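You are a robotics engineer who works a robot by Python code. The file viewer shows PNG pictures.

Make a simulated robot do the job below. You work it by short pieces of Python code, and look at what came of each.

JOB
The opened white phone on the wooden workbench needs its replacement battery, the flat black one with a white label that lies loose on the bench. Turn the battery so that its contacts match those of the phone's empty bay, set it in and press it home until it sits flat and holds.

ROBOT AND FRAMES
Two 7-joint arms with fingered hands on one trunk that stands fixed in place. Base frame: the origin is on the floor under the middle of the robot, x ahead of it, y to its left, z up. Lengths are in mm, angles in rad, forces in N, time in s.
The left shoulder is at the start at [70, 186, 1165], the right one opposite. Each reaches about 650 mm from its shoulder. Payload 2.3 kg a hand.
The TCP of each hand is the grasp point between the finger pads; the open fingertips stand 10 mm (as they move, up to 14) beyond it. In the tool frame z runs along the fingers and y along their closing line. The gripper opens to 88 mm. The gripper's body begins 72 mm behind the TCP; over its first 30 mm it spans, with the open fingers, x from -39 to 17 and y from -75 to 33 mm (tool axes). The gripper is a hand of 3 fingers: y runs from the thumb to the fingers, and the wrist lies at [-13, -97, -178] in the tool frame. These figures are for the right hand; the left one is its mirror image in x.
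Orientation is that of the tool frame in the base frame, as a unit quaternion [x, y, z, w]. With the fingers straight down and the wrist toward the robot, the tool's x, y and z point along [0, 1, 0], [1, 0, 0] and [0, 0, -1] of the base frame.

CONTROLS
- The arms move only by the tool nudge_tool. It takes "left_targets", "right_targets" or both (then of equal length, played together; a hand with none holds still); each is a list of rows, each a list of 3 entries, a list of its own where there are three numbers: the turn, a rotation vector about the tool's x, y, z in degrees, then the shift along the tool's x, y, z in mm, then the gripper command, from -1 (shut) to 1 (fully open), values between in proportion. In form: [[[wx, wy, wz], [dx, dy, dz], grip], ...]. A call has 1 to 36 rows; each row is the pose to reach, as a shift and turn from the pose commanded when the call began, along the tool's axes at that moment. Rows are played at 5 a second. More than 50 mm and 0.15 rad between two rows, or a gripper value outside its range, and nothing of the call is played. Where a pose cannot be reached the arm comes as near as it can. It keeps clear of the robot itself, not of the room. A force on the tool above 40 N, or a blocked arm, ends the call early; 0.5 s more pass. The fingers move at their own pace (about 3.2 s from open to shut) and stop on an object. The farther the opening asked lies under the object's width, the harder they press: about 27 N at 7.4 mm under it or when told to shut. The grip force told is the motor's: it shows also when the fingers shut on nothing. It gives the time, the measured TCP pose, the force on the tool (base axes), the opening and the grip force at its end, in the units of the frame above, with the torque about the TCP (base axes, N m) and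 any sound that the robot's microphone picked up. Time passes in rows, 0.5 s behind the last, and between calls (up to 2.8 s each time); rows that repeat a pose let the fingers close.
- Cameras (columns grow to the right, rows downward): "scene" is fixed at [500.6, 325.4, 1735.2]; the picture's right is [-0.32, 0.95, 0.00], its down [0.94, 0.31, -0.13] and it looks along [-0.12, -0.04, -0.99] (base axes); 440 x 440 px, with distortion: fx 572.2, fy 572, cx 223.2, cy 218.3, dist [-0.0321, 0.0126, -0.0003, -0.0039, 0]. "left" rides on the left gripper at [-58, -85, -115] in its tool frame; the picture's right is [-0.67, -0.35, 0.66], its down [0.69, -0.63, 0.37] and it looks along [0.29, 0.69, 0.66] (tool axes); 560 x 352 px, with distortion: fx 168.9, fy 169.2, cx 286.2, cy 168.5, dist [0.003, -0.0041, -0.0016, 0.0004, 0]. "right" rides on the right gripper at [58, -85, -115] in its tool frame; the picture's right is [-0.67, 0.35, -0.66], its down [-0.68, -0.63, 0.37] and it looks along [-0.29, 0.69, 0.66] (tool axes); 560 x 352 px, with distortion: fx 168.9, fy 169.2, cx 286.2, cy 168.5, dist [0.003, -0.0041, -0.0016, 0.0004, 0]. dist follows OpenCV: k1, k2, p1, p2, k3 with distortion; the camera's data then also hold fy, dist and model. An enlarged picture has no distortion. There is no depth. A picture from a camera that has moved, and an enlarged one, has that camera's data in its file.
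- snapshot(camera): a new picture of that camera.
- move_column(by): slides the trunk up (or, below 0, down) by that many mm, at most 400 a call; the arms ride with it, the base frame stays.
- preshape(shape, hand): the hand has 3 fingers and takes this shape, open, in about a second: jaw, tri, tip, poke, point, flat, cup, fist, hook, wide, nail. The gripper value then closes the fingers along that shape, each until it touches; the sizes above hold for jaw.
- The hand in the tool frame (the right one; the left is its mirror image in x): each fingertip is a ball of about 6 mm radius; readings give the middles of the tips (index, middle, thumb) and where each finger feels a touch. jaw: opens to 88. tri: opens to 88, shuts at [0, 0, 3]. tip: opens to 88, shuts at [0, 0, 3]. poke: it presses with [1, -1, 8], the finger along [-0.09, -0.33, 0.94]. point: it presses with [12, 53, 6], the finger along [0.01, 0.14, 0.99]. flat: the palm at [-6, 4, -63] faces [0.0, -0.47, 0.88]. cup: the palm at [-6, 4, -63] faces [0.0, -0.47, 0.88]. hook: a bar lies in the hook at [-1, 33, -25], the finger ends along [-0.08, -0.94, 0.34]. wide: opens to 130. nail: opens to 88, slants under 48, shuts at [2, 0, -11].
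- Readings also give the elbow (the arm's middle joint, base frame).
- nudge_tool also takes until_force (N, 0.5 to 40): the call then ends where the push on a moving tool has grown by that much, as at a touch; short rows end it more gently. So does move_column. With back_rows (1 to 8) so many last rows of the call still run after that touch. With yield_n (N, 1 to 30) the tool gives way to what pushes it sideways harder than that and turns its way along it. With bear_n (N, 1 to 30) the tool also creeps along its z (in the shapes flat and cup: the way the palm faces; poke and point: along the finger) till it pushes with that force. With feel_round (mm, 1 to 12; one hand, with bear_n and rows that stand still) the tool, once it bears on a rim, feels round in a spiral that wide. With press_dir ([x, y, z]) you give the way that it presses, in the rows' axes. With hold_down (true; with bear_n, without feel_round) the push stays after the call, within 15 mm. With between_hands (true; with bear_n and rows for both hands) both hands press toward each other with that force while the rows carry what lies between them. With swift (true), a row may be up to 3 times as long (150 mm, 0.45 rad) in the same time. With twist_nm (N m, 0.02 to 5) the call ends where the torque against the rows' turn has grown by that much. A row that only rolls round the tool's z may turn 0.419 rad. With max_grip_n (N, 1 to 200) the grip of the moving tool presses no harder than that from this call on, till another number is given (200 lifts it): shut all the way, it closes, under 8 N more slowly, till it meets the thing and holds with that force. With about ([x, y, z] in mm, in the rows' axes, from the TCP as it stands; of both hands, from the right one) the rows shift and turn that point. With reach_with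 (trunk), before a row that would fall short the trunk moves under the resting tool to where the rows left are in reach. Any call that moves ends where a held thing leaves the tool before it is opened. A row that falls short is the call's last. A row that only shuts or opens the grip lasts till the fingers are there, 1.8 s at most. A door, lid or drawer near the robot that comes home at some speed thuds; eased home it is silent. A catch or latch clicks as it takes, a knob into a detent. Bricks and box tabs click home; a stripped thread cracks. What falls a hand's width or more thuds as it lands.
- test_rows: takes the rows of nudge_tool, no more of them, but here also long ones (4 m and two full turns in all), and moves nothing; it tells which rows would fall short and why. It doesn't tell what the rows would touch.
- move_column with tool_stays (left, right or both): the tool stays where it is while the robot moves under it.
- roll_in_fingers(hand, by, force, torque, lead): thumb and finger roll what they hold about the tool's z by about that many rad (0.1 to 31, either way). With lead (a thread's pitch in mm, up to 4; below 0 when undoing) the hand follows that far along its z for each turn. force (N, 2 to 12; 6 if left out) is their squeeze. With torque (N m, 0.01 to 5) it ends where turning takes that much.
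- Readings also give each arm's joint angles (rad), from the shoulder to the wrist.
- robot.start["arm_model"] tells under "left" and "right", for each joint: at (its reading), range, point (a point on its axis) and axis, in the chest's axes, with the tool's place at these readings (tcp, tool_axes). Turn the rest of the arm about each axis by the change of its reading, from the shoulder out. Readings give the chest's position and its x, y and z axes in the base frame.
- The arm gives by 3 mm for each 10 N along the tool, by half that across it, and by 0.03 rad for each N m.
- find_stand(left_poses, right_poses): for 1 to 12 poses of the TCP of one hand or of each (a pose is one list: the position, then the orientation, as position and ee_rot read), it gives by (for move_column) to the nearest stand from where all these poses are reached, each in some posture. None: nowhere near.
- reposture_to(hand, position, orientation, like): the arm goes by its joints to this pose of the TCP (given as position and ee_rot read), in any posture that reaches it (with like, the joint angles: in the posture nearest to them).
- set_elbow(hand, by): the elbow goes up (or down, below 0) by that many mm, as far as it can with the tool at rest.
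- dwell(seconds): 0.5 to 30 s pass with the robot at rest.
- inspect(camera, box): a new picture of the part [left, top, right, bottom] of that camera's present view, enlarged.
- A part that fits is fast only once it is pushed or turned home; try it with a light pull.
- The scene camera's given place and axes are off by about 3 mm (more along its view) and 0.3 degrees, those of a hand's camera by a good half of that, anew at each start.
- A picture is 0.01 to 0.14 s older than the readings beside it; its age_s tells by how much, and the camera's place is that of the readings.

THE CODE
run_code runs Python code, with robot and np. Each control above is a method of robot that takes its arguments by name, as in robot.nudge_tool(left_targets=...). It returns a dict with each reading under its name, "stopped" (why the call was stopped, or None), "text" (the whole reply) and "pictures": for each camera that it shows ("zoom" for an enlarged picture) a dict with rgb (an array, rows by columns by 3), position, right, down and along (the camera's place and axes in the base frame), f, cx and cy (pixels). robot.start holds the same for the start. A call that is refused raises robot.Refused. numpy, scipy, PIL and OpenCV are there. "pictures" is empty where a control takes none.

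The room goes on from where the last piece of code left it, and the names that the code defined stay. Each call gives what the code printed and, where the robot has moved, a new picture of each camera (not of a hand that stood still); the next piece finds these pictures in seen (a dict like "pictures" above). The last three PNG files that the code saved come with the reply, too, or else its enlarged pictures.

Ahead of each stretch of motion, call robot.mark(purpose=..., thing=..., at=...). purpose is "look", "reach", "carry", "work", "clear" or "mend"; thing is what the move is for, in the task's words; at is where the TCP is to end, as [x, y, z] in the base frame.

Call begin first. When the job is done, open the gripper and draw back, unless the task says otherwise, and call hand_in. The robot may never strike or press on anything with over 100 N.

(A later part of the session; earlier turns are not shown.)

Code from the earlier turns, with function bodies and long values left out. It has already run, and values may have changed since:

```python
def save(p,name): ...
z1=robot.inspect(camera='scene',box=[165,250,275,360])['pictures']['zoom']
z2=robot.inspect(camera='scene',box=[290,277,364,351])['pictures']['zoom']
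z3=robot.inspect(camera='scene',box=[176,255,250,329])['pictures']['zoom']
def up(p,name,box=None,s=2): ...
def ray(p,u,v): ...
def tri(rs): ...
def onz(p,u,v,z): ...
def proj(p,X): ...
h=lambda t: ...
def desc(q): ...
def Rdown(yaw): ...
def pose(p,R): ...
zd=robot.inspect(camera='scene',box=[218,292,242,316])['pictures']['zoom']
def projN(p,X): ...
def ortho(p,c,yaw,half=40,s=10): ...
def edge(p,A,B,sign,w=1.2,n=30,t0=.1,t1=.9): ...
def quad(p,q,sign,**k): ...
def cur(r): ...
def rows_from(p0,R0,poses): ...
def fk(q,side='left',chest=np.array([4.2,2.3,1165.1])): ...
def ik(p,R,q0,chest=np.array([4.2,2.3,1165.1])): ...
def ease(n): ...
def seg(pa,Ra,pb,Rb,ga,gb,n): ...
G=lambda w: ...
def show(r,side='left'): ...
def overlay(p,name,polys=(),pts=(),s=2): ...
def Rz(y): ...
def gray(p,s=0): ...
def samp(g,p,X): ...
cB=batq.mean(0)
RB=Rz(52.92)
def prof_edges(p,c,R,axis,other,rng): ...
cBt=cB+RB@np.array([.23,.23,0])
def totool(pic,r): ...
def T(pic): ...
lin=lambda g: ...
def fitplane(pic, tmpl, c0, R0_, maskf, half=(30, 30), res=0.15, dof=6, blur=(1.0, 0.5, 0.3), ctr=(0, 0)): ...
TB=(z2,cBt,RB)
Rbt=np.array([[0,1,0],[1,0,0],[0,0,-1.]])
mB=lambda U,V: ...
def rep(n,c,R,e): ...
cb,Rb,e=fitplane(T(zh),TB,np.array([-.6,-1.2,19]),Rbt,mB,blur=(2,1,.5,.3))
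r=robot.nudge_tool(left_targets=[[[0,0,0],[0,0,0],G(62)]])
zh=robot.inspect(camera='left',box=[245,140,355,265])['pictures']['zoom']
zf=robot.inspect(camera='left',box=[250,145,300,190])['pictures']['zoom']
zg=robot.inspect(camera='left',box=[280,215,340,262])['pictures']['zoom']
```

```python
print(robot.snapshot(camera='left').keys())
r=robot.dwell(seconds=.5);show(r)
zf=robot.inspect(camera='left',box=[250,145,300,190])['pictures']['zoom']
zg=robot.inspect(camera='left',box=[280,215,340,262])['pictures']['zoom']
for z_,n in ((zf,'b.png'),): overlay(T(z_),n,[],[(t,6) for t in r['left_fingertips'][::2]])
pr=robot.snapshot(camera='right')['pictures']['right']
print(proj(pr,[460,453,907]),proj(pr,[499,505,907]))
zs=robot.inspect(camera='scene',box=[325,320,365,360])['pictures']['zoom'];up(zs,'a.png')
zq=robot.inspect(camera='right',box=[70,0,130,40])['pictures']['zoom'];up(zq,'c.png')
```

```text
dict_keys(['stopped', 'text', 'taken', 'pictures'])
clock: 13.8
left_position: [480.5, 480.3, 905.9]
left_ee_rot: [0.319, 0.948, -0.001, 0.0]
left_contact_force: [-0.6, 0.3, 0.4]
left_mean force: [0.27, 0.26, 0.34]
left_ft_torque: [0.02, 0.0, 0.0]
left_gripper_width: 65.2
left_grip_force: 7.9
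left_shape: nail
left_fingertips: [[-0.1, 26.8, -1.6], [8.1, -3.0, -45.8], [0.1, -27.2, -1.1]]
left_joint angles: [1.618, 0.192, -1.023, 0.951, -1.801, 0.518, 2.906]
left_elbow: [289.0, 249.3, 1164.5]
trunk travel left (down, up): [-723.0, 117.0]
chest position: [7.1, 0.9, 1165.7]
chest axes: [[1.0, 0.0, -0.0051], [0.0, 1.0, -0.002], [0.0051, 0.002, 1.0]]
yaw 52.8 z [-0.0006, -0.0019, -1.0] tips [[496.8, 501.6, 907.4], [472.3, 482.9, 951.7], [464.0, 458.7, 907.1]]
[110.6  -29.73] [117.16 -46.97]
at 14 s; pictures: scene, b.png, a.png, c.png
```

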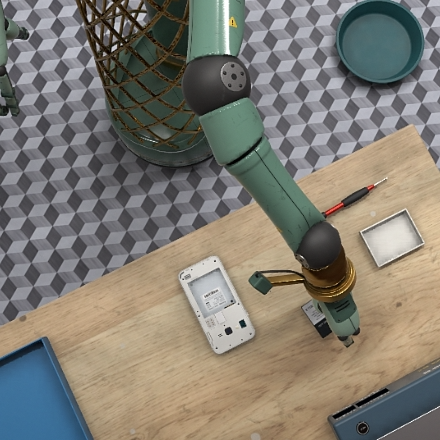

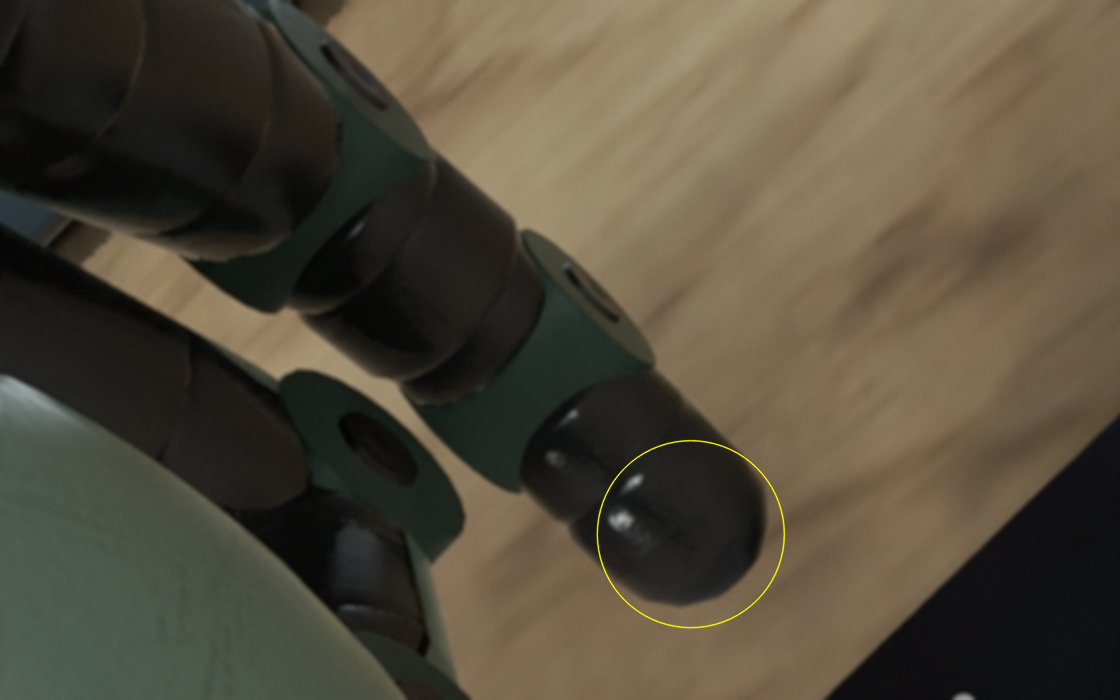

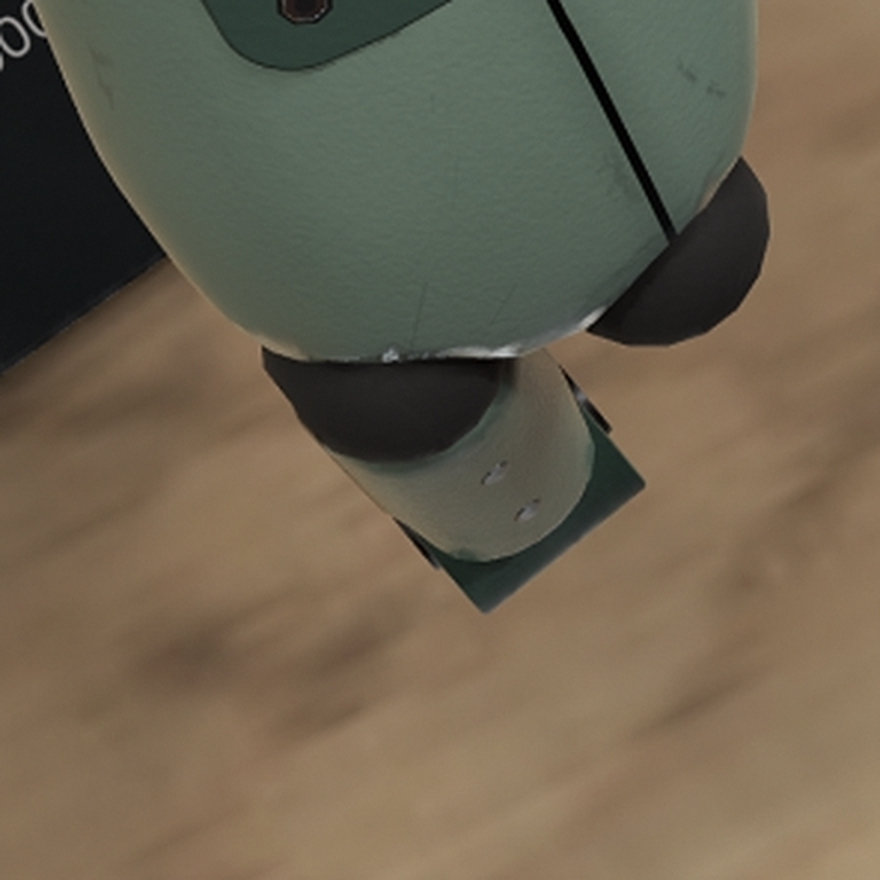

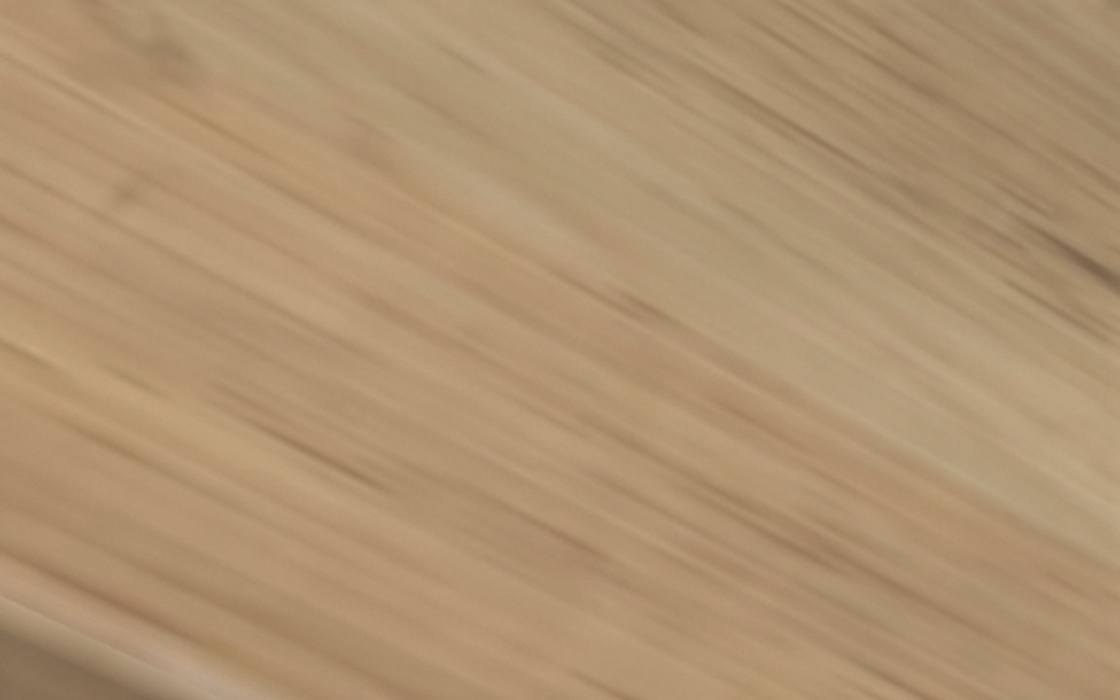

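```python
r=robot.nudge_tool(left_targets=[[[0,0,0],[0,0,0],G(72)]]*3,max_grip_n=200);show(r)
zh=robot.inspect(camera='left',box=[245,140,355,265])['pictures']['zoom']
for z_,n in ((zh,'a.png'),): overlay(T(z_),n,[],[(t,6) for t in r['left_fingertips'][::2]])
```

```text
clock: 15.0
left_position: [480.5, 480.2, 905.9]
left_ee_rot: [0.319, 0.948, -0.001, 0.0]
left_contact_force: [-1.1, 0.4, -0.7]
left_mean force: [-0.05, 0.12, 0.11]
left_ft_torque: [-0.02, -0.01, -0.01]
left_gripper_width: 71.8
left_grip_force: 0.0
left_shape: nail
left_fingertips: [[0.0, 42.6, 2.7], [7.9, -3.1, -40.4], [0.1, -42.6, 1.8]]
left_joint angles: [1.618, 0.192, -1.023, 0.951, -1.801, 0.518, 2.906]
left_elbow: [289.0, 249.3, 1164.5]
left joints allow a turn about the tool's z of: [0.873, 0.0]
trunk travel left (down, up): [-723.0, 117.0]
chest position: [7.1, 0.9, 1165.7]
chest axes: [[1.0, 0.0, -0.0051], [0.0, 1.0, -0.002], [0.0051, 0.002, 1.0]]
yaw 52.8 z [-0.0006, -0.0019, -1.0] tips [[506.3, 514.1, 903.1], [472.4, 482.6, 946.3], [454.7, 446.3, 904.2]]
at 15 s; pictures: scene, left, a.png
```

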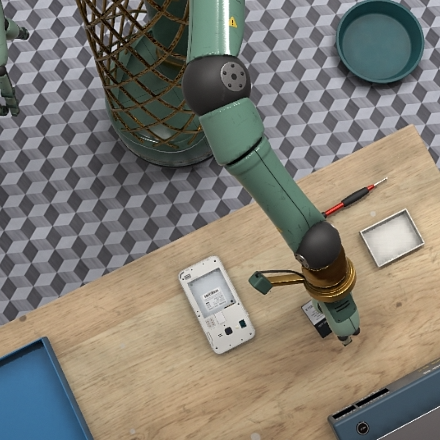

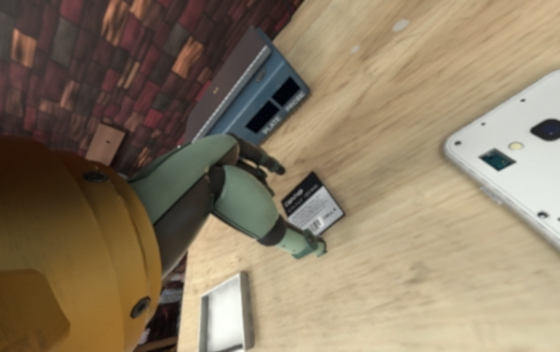

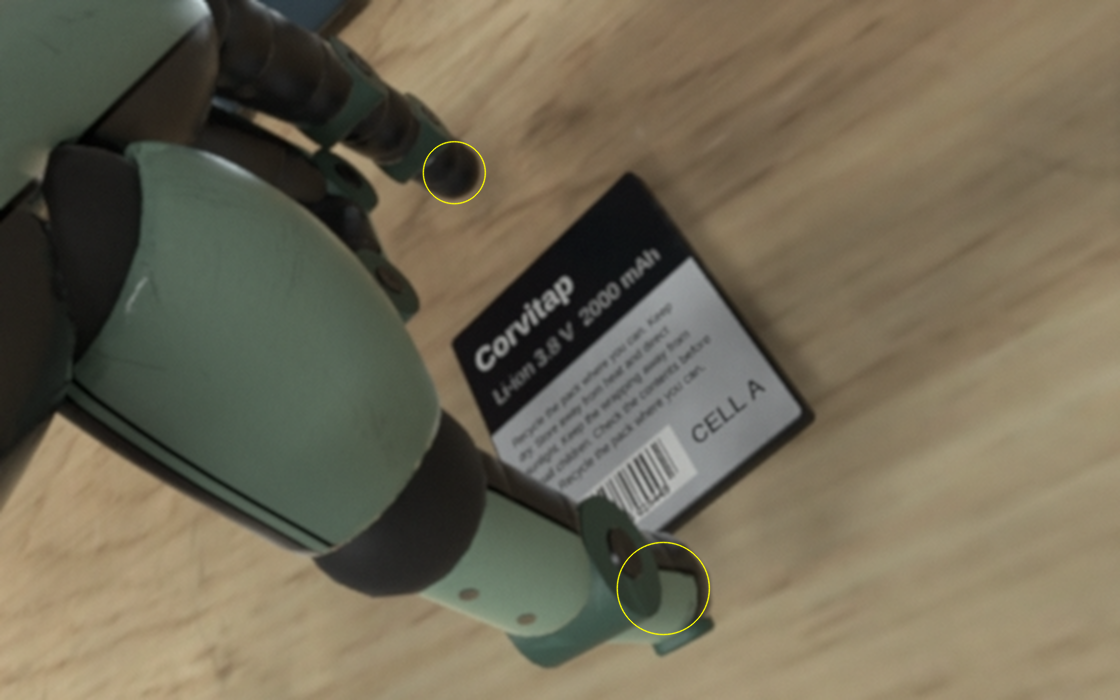

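```python
robot.mark(purpose='mend',thing='replacement battery',at=[480.5,480.2,887.5])
r=robot.preshape(shape='jaw',hand='left');print(r['left_gripper_width'],r['left_fingertips'])
r=robot.nudge_tool(left_targets=[[[0,0,0],[0,0,d],G(57)] for d in (1,2.5,4,5.5,7,8.5,11,14,16,17.5,18.5,19.2,19.2)]);show(r)
zh=robot.inspect(camera='left',box=[255,155,350,250])['pictures']['zoom']
cb,Rb,e=fitplane(T(zh),TB,np.array([0,-2.,1]),Rbt,mB);rep('seated',cb,Rb,e)
overlay(T(zh),'a.png',[],[(t,6) for t in r['left_fingertips']])
```

```text
80.3 [[-4.7, 48.9, 2.0], [9.2, 44.4, 2.8], [0.0, -50.0, 1.5]]
clock: 19.1
left_position: [481.0, 481.4, 889.7]
left_ee_rot: [0.319, 0.948, 0.002, -0.001]
left_contact_force: [-0.5, 0.7, 6.7]
left_ft_torque: [0.16, -0.11, -0.03]
left_gripper_width: 56.0
left_grip_force: 0.1
left_shape: jaw
left_fingertips: [[-5.2, 34.3, 3.7], [9.1, 34.5, 3.0], [0.0, -34.6, 1.8]]
left_touch: [-, [8.0, 35.0, 10.2], [-2.2, -36.9, 7.3]]
left_joint angles: [1.555, 0.211, -1.014, 0.895, -1.785, 0.49, 2.93]
left_elbow: [291.0, 252.3, 1149.4]
left joints allow a turn about the tool's z of: [0.698, 0.0]
trunk travel left (down, up): [-723.0, 117.0]
chest position: [3.8, 1.6, 1165.4]
chest axes: [[1.0, 0.0, -0.0033], [0.0, 1.0, -0.0006], [0.0033, 0.0006, 1.0]]
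yaw 52.8 z [-0.0006, 0.0044, -1.0] tips [[505.9, 505.6, 886.1], [494.6, 514.4, 886.8], [460.1, 453.8, 887.8]]
seated [-0.85 -2.1   1.05] rot(deg, own axes) [0.24 0.21 0.16] err 0.141
at 19 s; pictures: scene, left, a.png
```

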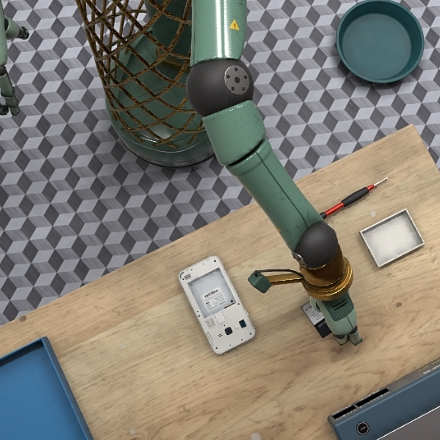

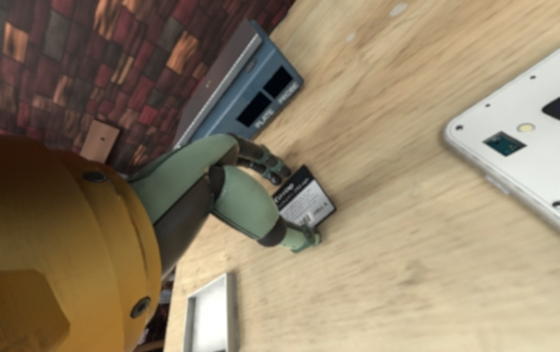

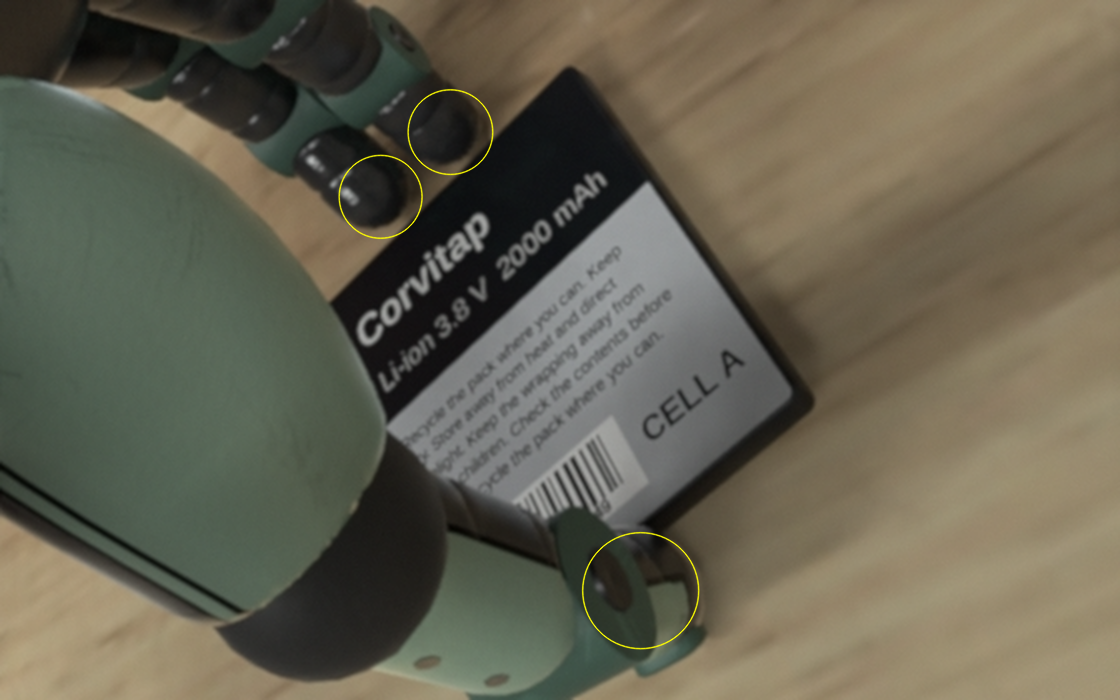

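```python
r=robot.nudge_tool(left_targets=[[[0,0,0],[0,0,0],-1]]*3,max_grip_n=6);show(r)
zh=robot.inspect(camera='left',box=[255,155,350,250])['pictures']['zoom']
cb,Rb,e=fitplane(T(zh),TB,np.array([0,-2.,1]),Rbt,mB);rep('gripped',cb,Rb,e)
overlay(T(zh),'a.png',[],[(t,6) for t in r['left_fingertips']])
zf=robot.inspect(camera='left',box=[258,155,300,195])['pictures']['zoom']
zg=robot.inspect(camera='left',box=[290,215,340,255])['pictures']['zoom']
def bright(p,name,gam=.55):
    a=(255*(p['rgb']/255.)**gam).astype(np.uint8);up({'rgb':a},name)
bright(zf,'b.png');bright(zg,'c.png')
```

```text
clock: 20.6
left_position: [481.2, 481.0, 890.0]
left_ee_rot: [0.319, 0.948, 0.002, -0.001]
left_contact_force: [-0.5, -0.4, 6.8]
left_mean force: [-0.31, 0.39, 6.96]
left_ft_torque: [0.09, -0.09, 0.04]
left_gripper_width: 50.8
left_grip_force: 4.8
left_shape: jaw
left_fingertips: [[-4.6, 31.1, 3.4], [8.9, 31.0, 3.5], [-0.5, -32.4, 1.8]]
left_touch: [[-7.3, 30.2, 7.7], [7.9, 28.5, 6.7], [-0.6, -29.4, 5.2]]
left_joint angles: [1.553, 0.213, -1.016, 0.89, -1.789, 0.494, 2.937]
left_elbow: [288.0, 254.6, 1151.0]
left joints allow a turn about the tool's z of: [0.698, 0.0]
trunk travel left (down, up): [-723.0, 117.0]
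chest position: [3.5, 1.3, 1165.4]
chest axes: [[1.0, 0.0, -0.0031], [0.0, 1.0, -0.0003], [0.0031, 0.0003, 1.0]]
yaw 52.8 z [-0.0006, 0.0044, -1.0] tips [[503.7, 503.0, 886.7], [492.8, 511.1, 886.6], [462.0, 454.9, 888.1]]
gripped [-0.66 -2.24  1.48] rot(deg, own axes) [-0.37  0.74  0.16] err 0.148
at 21 s; pictures: scene, left, a.png, b.png, c.png
```

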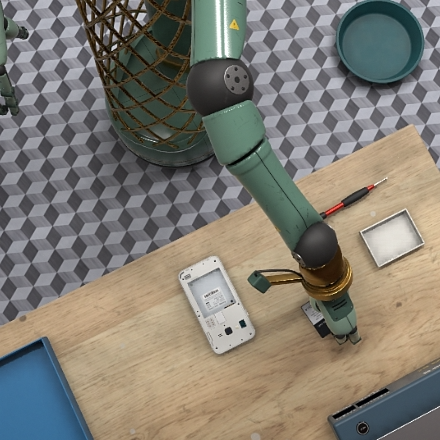

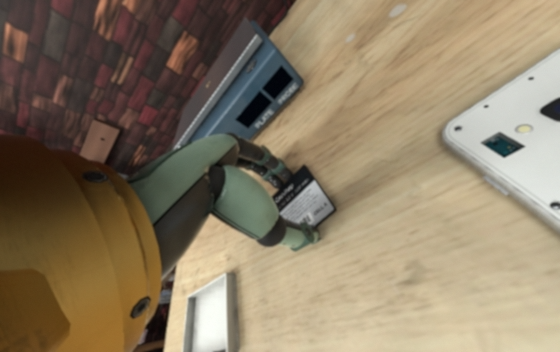

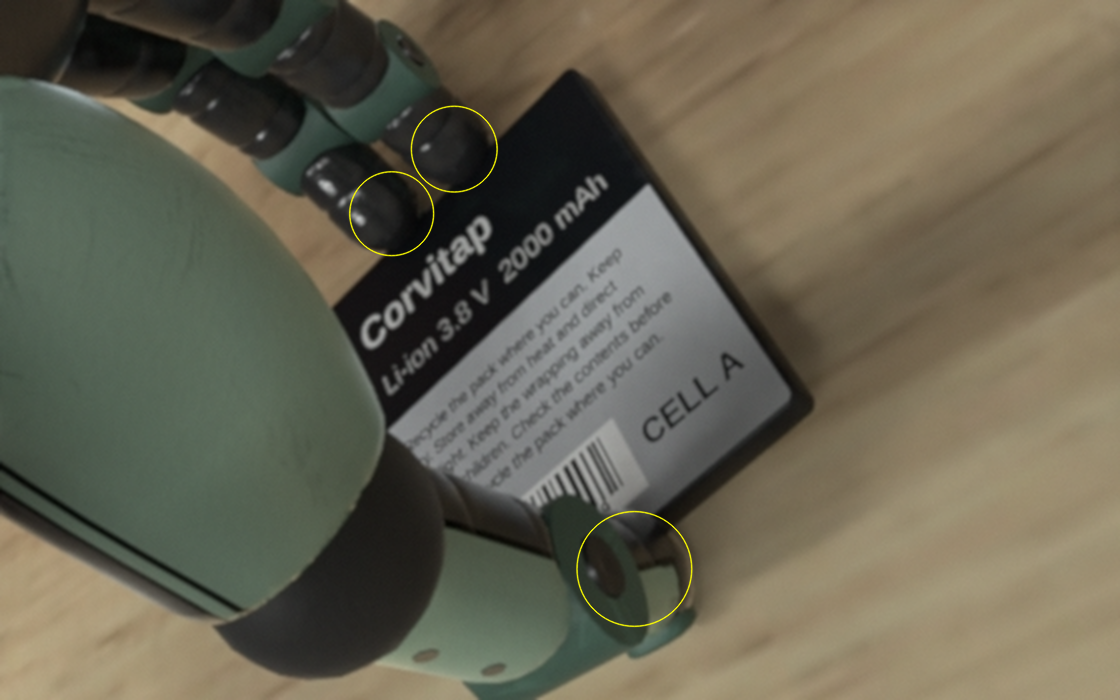

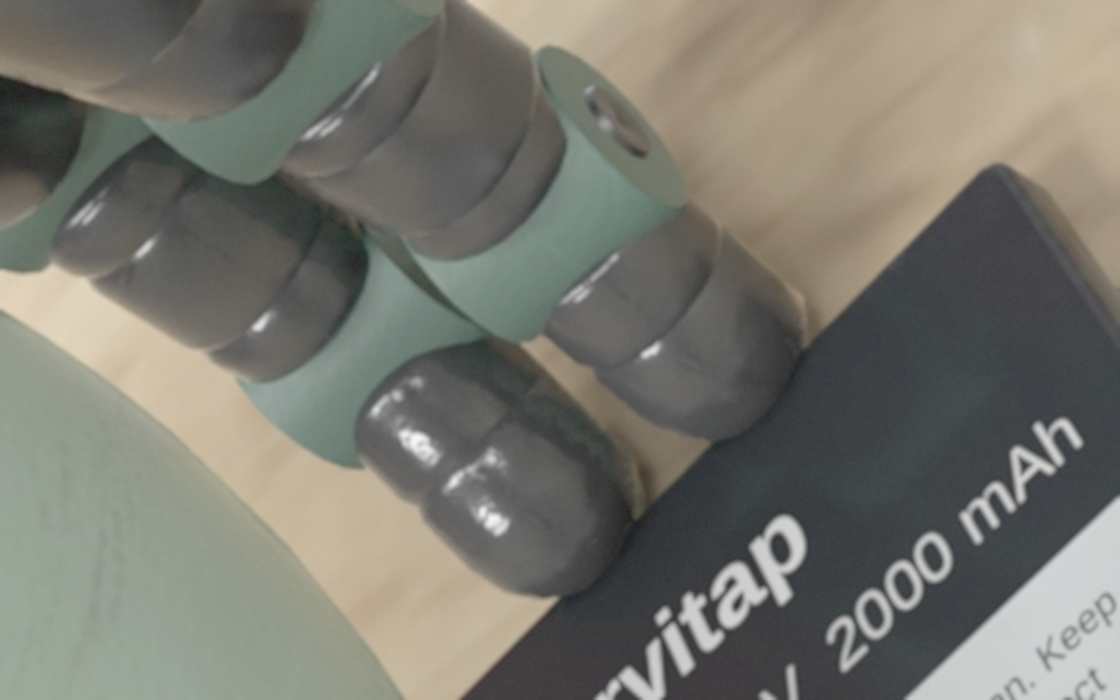

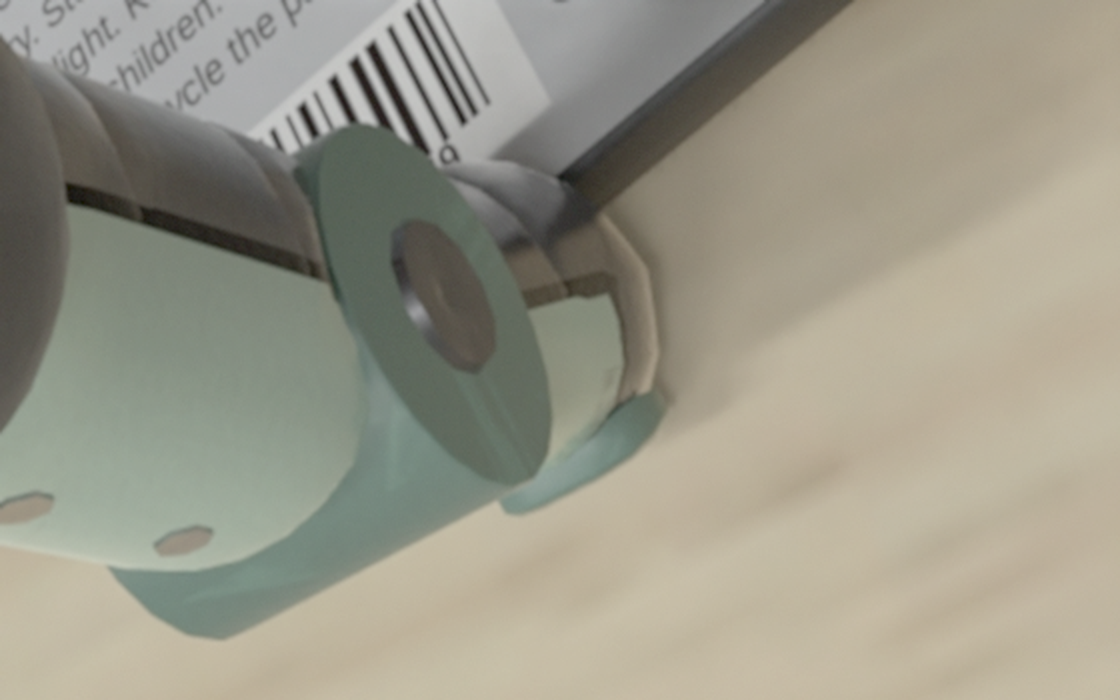

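```python
robot.mark(purpose='carry',thing='replacement battery',at=[481,481,896])
r=robot.nudge_tool(left_targets=[[[0,0,0],[0,0,-d],-1] for d in (.7,1.4,2.1,2.8,3.6,4.8,6.4,8.5)]);show(r)
zh=robot.inspect(camera='left',box=[255,155,350,250])['pictures']['zoom']
cb,Rb,e=fitplane(T(zh),TB,np.array([0,-2.,3]),Rbt,mB,blur=(2,1,.5,.3));rep('lifted',cb,Rb,e)
overlay(T(zh),'a.png',[],[(t,6) for t in r['left_fingertips']])
zf=robot.inspect(camera='left',box=[258,155,300,195])['pictures']['zoom']
zg=robot.inspect(camera='left',box=[290,215,340,255])['pictures']['zoom']
bright(zf,'b.png');bright(zg,'c.png')
```

```text
clock: 22.8
left_position: [482.0, 480.2, 894.5]
left_ee_rot: [0.319, 0.948, -0.001, -0.001]
left_contact_force: [0.0, 0.0, -0.2]
left_ft_torque: [0.02, 0.01, 0.01]
left_gripper_width: 41.0
left_grip_force: 5.3
left_shape: jaw
left_fingertips: [[-4.8, 24.6, 3.0], [8.6, 27.0, 2.9], [0.1, -28.5, 2.3]]
left_touch: [[-7.5, 25.9, 9.8], [13.4, 27.3, 9.7], [5.4, -29.4, 9.0]]
left_joint angles: [1.587, 0.197, -1.018, 0.932, -1.785, 0.503, 2.909]
left_elbow: [292.0, 248.1, 1156.4]
left joints allow a turn about the tool's z of: [0.873, 0.0]
trunk travel left (down, up): [-723.0, 117.0]
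chest position: [6.4, 2.6, 1164.6]
chest axes: [[1.0, 0.0, -0.0053], [0.0, 1.0, -0.0021], [0.0053, 0.0021, 1.0]]
yaw 52.8 z [-0.0025, -0.0013, -1.0] tips [[500.7, 496.9, 891.4], [491.5, 506.9, 891.5], [464.7, 457.6, 892.3]]
lifted [14.66 29.36 50.69] rot(deg, own axes) [ 16.67 -43.29   4.  ] err 0.4
at 23 s; pictures: scene, left, a.png, b.png, c.png
```

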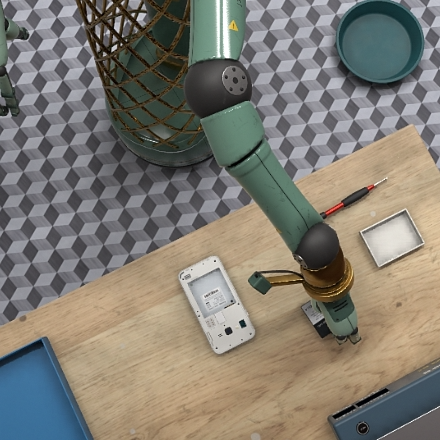

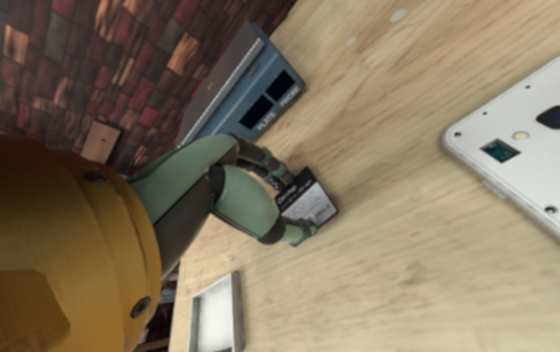

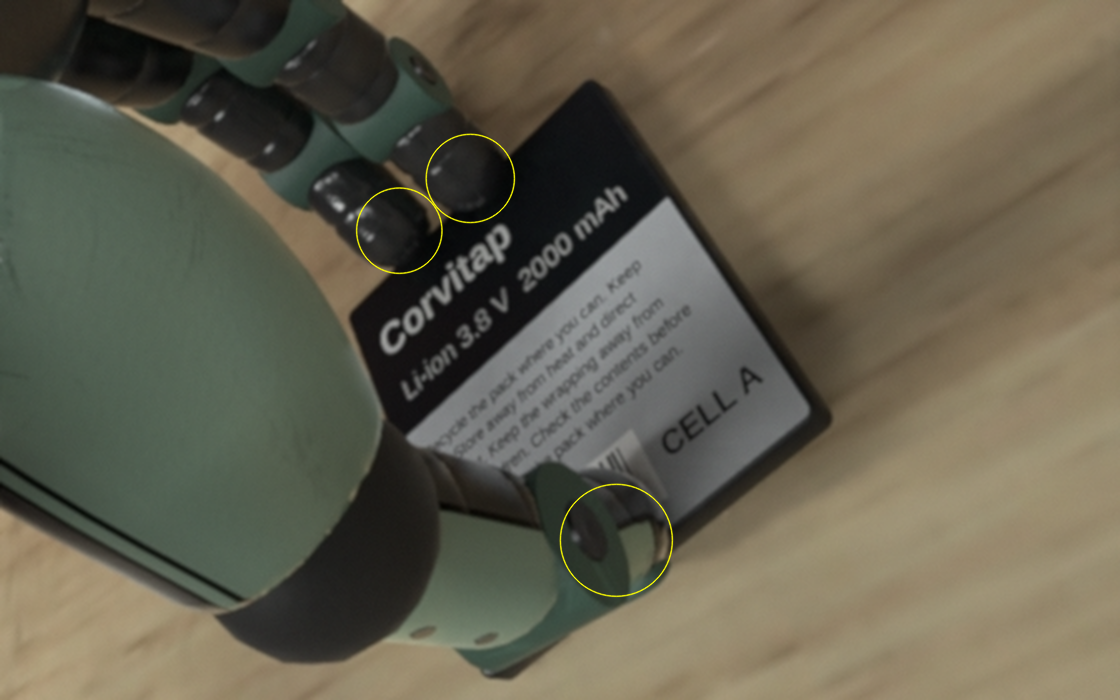

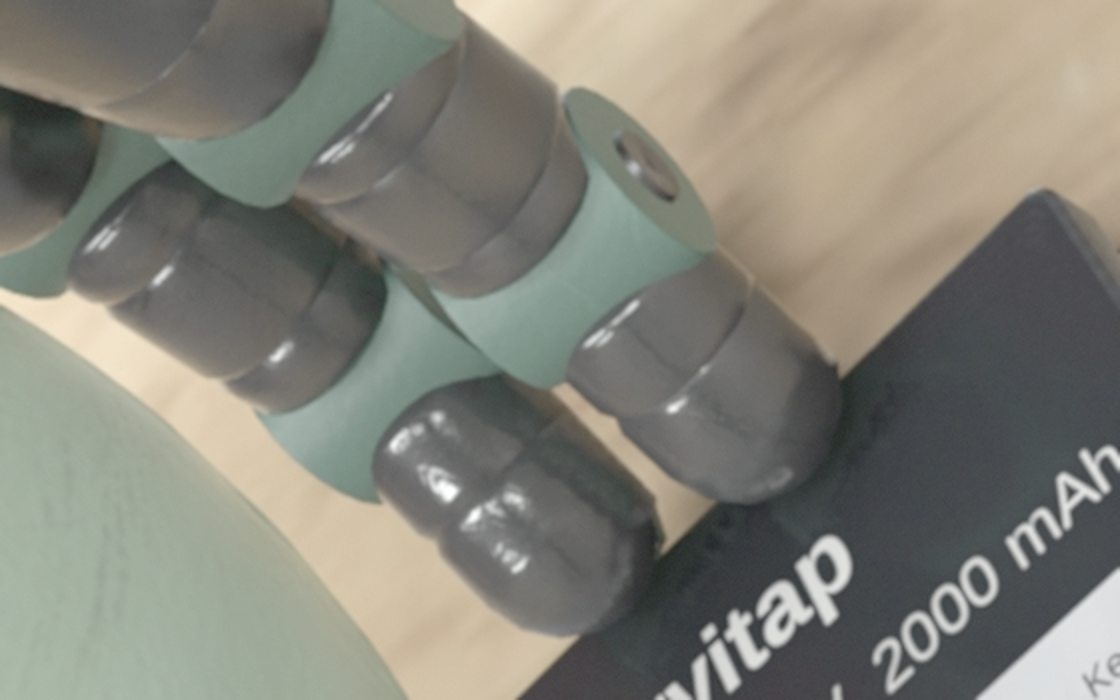

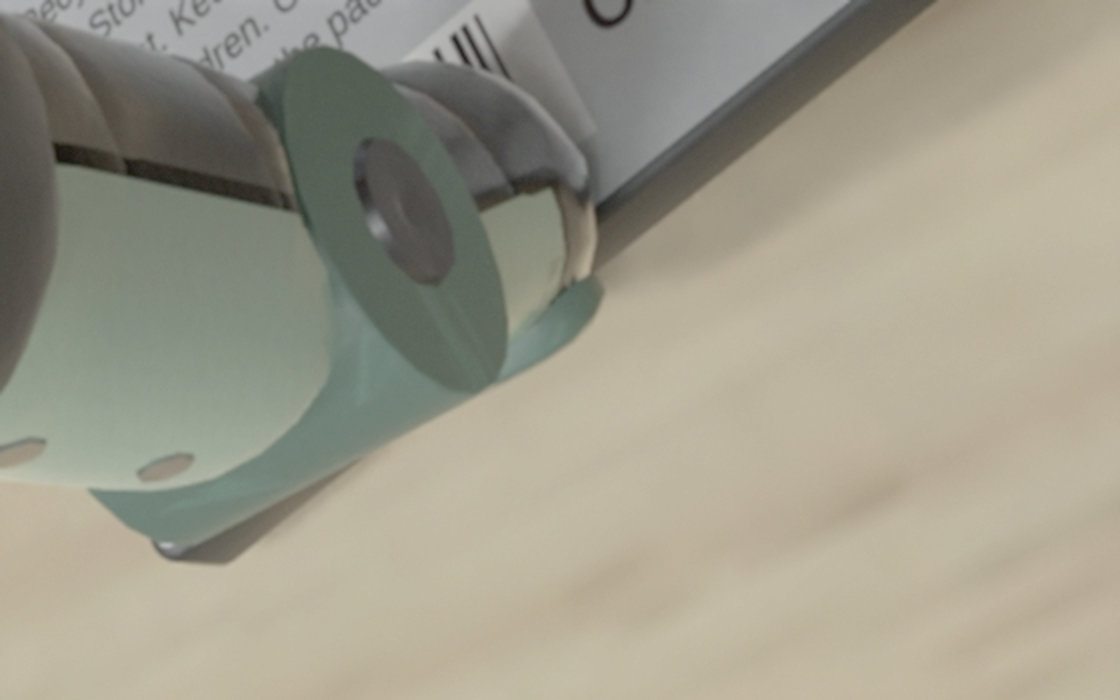

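```python
mB2=lambda U,V:(U>-27.3)&(U<22)&(V>-25.1)&(V<np.where(U<-8,-9,12))
cb,Rb,e=fitplane(T(zh),TB,np.array([-.6,-2.2,6]),Rbt,mB2);rep('battery',cb,Rb,e)
# bench texture beside the battery, from the first scene zoom
TW=(z2,onz(z2,*projN(z2,cBt),883.3)*[0,0,1]+cBt*[1,1,0],RB)
mW=lambda U,V:(abs(U)<22)&(V<-36)&(V>-50)
rep('bench',*fitplane(T(zh),TW,np.array([-.6,-2.2,11.5]),Rbt,mW,half=(26,10),ctr=(0,-43),dof=4,blur=(1,.6)))
zs=robot.inspect(camera='scene',box=[290,277,364,351])['pictures']['zoom']
save(np.hstack([ortho(z2,cB,52.92),ortho(zs,cB,52.92)]),'a.png')
```

```text
battery [-0.72 -2.62  5.08] rot(deg, own axes) [-0.56  0.31 -0.56] err 0.238
bench [ 1.    0.19 12.39] rot(deg, own axes) [ 0.    0.   -0.16] err 0.342
at 23 s; pictures: a.png
```

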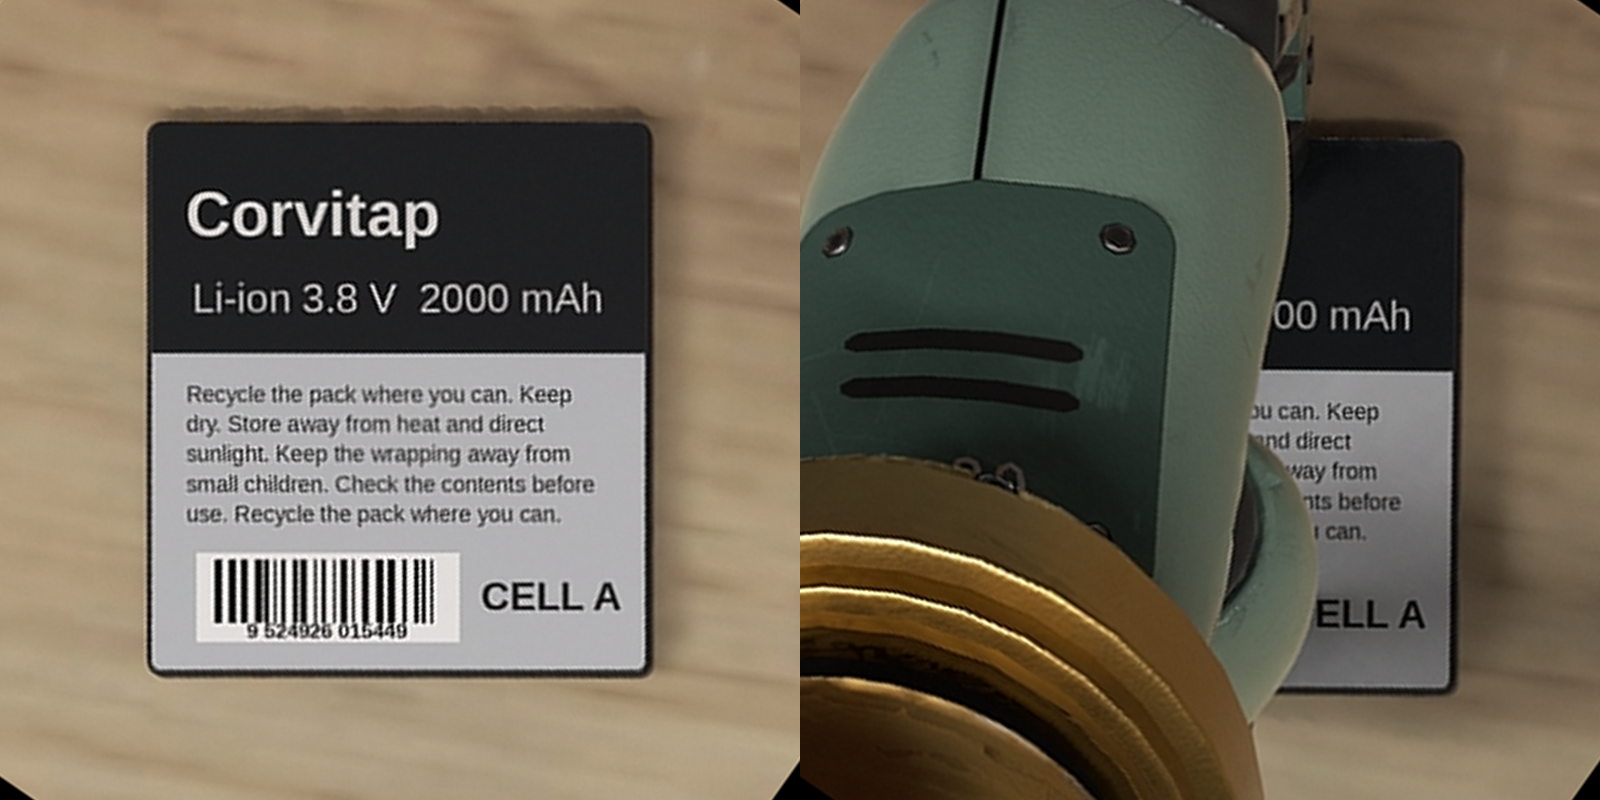

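```python
p,R=cur(r)
pt=p+np.array([3,-22,15])
robot.mark(purpose='carry',thing='replacement battery',at=pt.tolist())
poses=[]
for s in ease(7): poses.append((p+np.array([3*s*s,-22*s*s,15*s]),R,-1))
r=robot.nudge_tool(left_targets=rows_from(p,R,poses));show(r)
zh_prev=zh;cb_prev,Rb_prev=cb,Rb
zh=robot.inspect(camera='left',box=[255,155,350,250])['pictures']['zoom']
cb,Rb,e=fitplane(T(zh),TB,cb_prev,Rb_prev,mB2);rep('battery',cb,Rb,e)
rep('vs prev',*fitplane(T(zh),(T(zh_prev),cb_prev,Rb_prev),cb_prev,Rb_prev,mB2))
up(zh,'a.png')
```

```text
clock: 24.5
left_position: [484.7, 458.2, 910.4]
left_ee_rot: [0.318, 0.948, -0.001, -0.001]
left_contact_force: [-0.4, 0.5, -0.8]
left_ft_torque: [0.02, 0.0, -0.04]
left_gripper_width: 40.7
left_grip_force: 6.4
left_shape: jaw
left_fingertips: [[-4.8, 24.6, 3.0], [8.6, 27.0, 2.9], [0.1, -28.5, 2.3]]
left_touch: [[-8.3, 26.3, 9.6], [11.5, 27.2, 9.4], [4.7, -28.6, 8.5]]
left_joint angles: [1.655, 0.098, -1.021, 1.061, -1.775, 0.497, 2.89]
left_elbow: [293.8, 228.4, 1171.8]
left joints allow a turn about the tool's z of: [1.047, 0.0]
trunk travel left (down, up): [-723.0, 117.0]
chest position: [6.3, 2.2, 1164.6]
chest axes: [[1.0, 0.0, -0.0052], [0.0, 1.0, -0.0018], [0.0052, 0.0018, 1.0]]
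yaw 52.91 z [-0.0025, -0.0013, -1.0] tips [[503.4, 474.9, 907.3], [494.1, 484.9, 907.4], [467.4, 435.5, 908.2]]
battery [-0.74 -2.67  5.02] rot(deg, own axes) [-0.78  0.34 -0.6 ] err 0.23
vs prev [-0.74 -2.66  5.03] rot(deg, own axes) [-0.77  0.34 -0.59] err 0.029
at 24 s; pictures: scene, left, a.png
```

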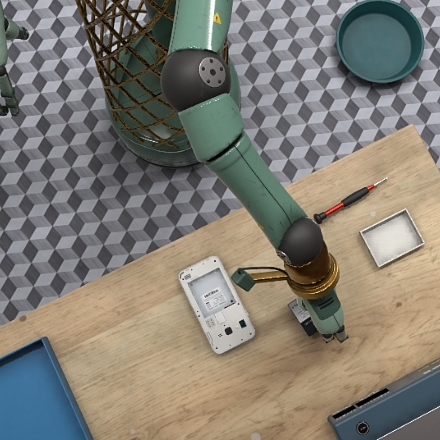

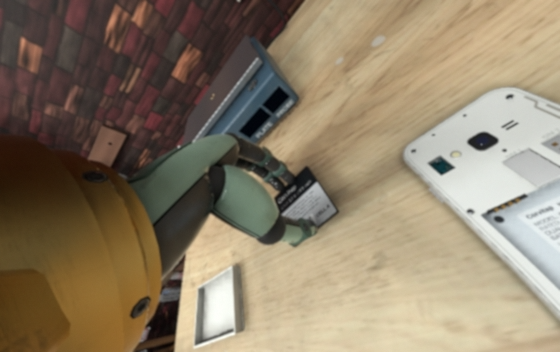

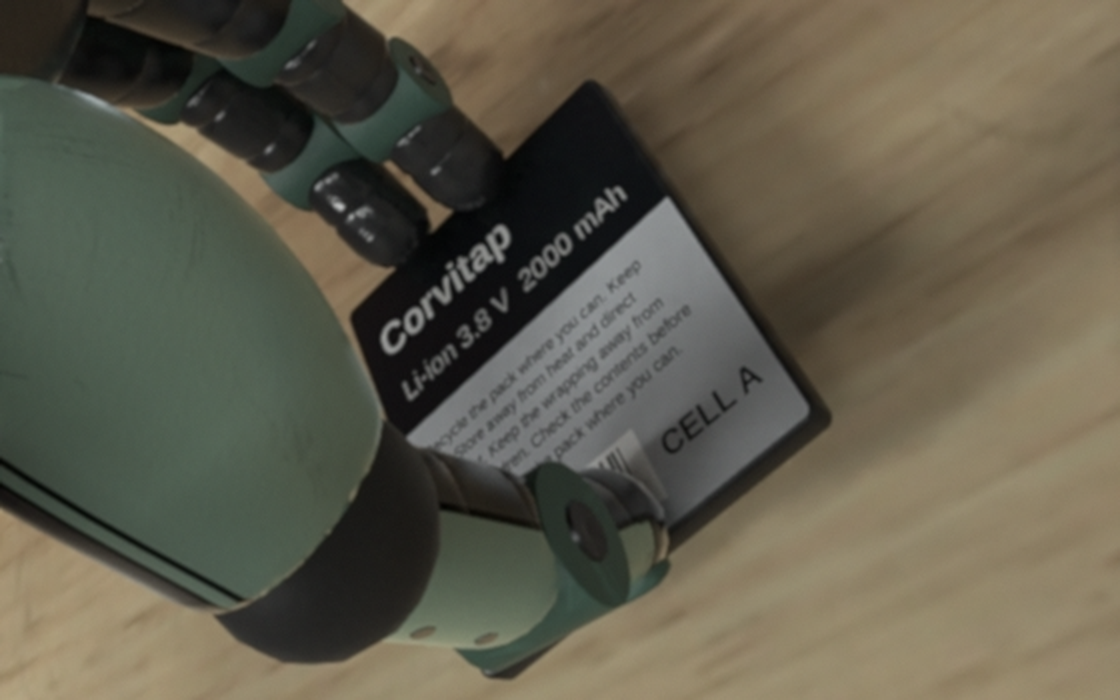

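```python
cP=np.array([506.45,309.63,891.]);RP=Rz(44.95)
print('near',prof_edges(z3,cP,RP,0,np.arange(-2,20,.5),(-31,-26)),'far',prof_edges(z3,cP,RP,0,np.r_[np.arange(23.3,25.2,.2),np.arange(-24,-15,.5)],(26,31)))
print('block',prof_edges(zd,cP,RP,0,np.arange(7,9,.2),(26,31)),'pin',prof_edges(zd,cP,RP,0,np.arange(10.3,11.2,.1),(26,31)),'wall',prof_edges(zd,cP,RP,0,np.arange(23.5,25,.1),(26,31)))
print('right',prof_edges(z3,cP,RP,1,np.arange(-20,20,.5),(-28,-24)),'left',prof_edges(z3,cP,RP,1,np.arange(-20,20,.5),(24,28)))
zp=robot.inspect(camera='left',box=[390,85,560,300])['pictures']['zoom']
TP1=(z1,cP,RP);TP3=(z3,cP,RP)
p,R=cur(r)
mP=lambda U,V:(U>30)&(U<78)&(V>-22)&(V<30)
cp,Rp,e=fitplane(T(zp),TP1,R.T@(cP-p)+[0,0,1],R.T@RP,mP,half=(30,36),ctr=(54,0),res=.25,blur=(3,1.5,.7));rep('bay',cp,Rp,e)
print('bay in base',p+R@cp,'battery in base',p+R@cb,'bench z',882)
yb=np.degrees(np.arctan2((R@Rb)[1,0],(R@Rb)[0,0]));yp=np.degrees(np.arctan2((R@Rp)[1,0],(R@Rp)[0,0]));print(yb,yp)
Rt=Rz(44.95-yb)@R;pt=cP-Rt@cb;pt[2]=p[2]
print(pt,robot.test_rows(left_targets=rows_from(p,R,[(pt,Rt,-1),(pt-[0,0,16],Rt,-1)]))['text'])
save(ortho(z1,cP+RP@[16,0,0],44.95,half=75,s=6),'a.png');up(zp,'b.png')
```

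```text
near [(-29.08, 87), (-28.66, -489), (-28.16, 61), (-27.36, 39), (-26.62, 195)] far [(28.12, -50), (28.52, 247), (28.94, -36)]
block [(27.04, -21), (27.52, -435), (27.8, 46), (28.94, -59), (29.2, 701), (29.48, -61)] pin [(26.32, -23), (26.66, -23), (27.16, -196), (28.4, 31), (28.66, -245), (28.94, -48), (29.22, 716), (29.48, -74)] wall [(28.38, -20), (28.72, 370), (29.02, -25)]
right [(-26.1, -160), (-25.66, 34)] left [(25.72, -72), (26.1, 326), (26.48, -60)]
bay [-105.31 -106.37   17.74] rot(deg, own axes) [ 0.86 -0.14 -7.77] err 0.3
bay in base [504.52 309.81 892.8 ] battery in base [483.67 455.62 905.38] bench z 882
52.314800774264604 45.14065504349595
[507.8  312.06 910.4 ] every row is in reach
left fingertips at the last pose, as now bent (base frame): [[528.0, 326.0, 891.0], [520.0, 338.0, 891.0], [487.0, 292.0, 892.0]]
at 24 s; pictures: scene, a.png, b.png
```

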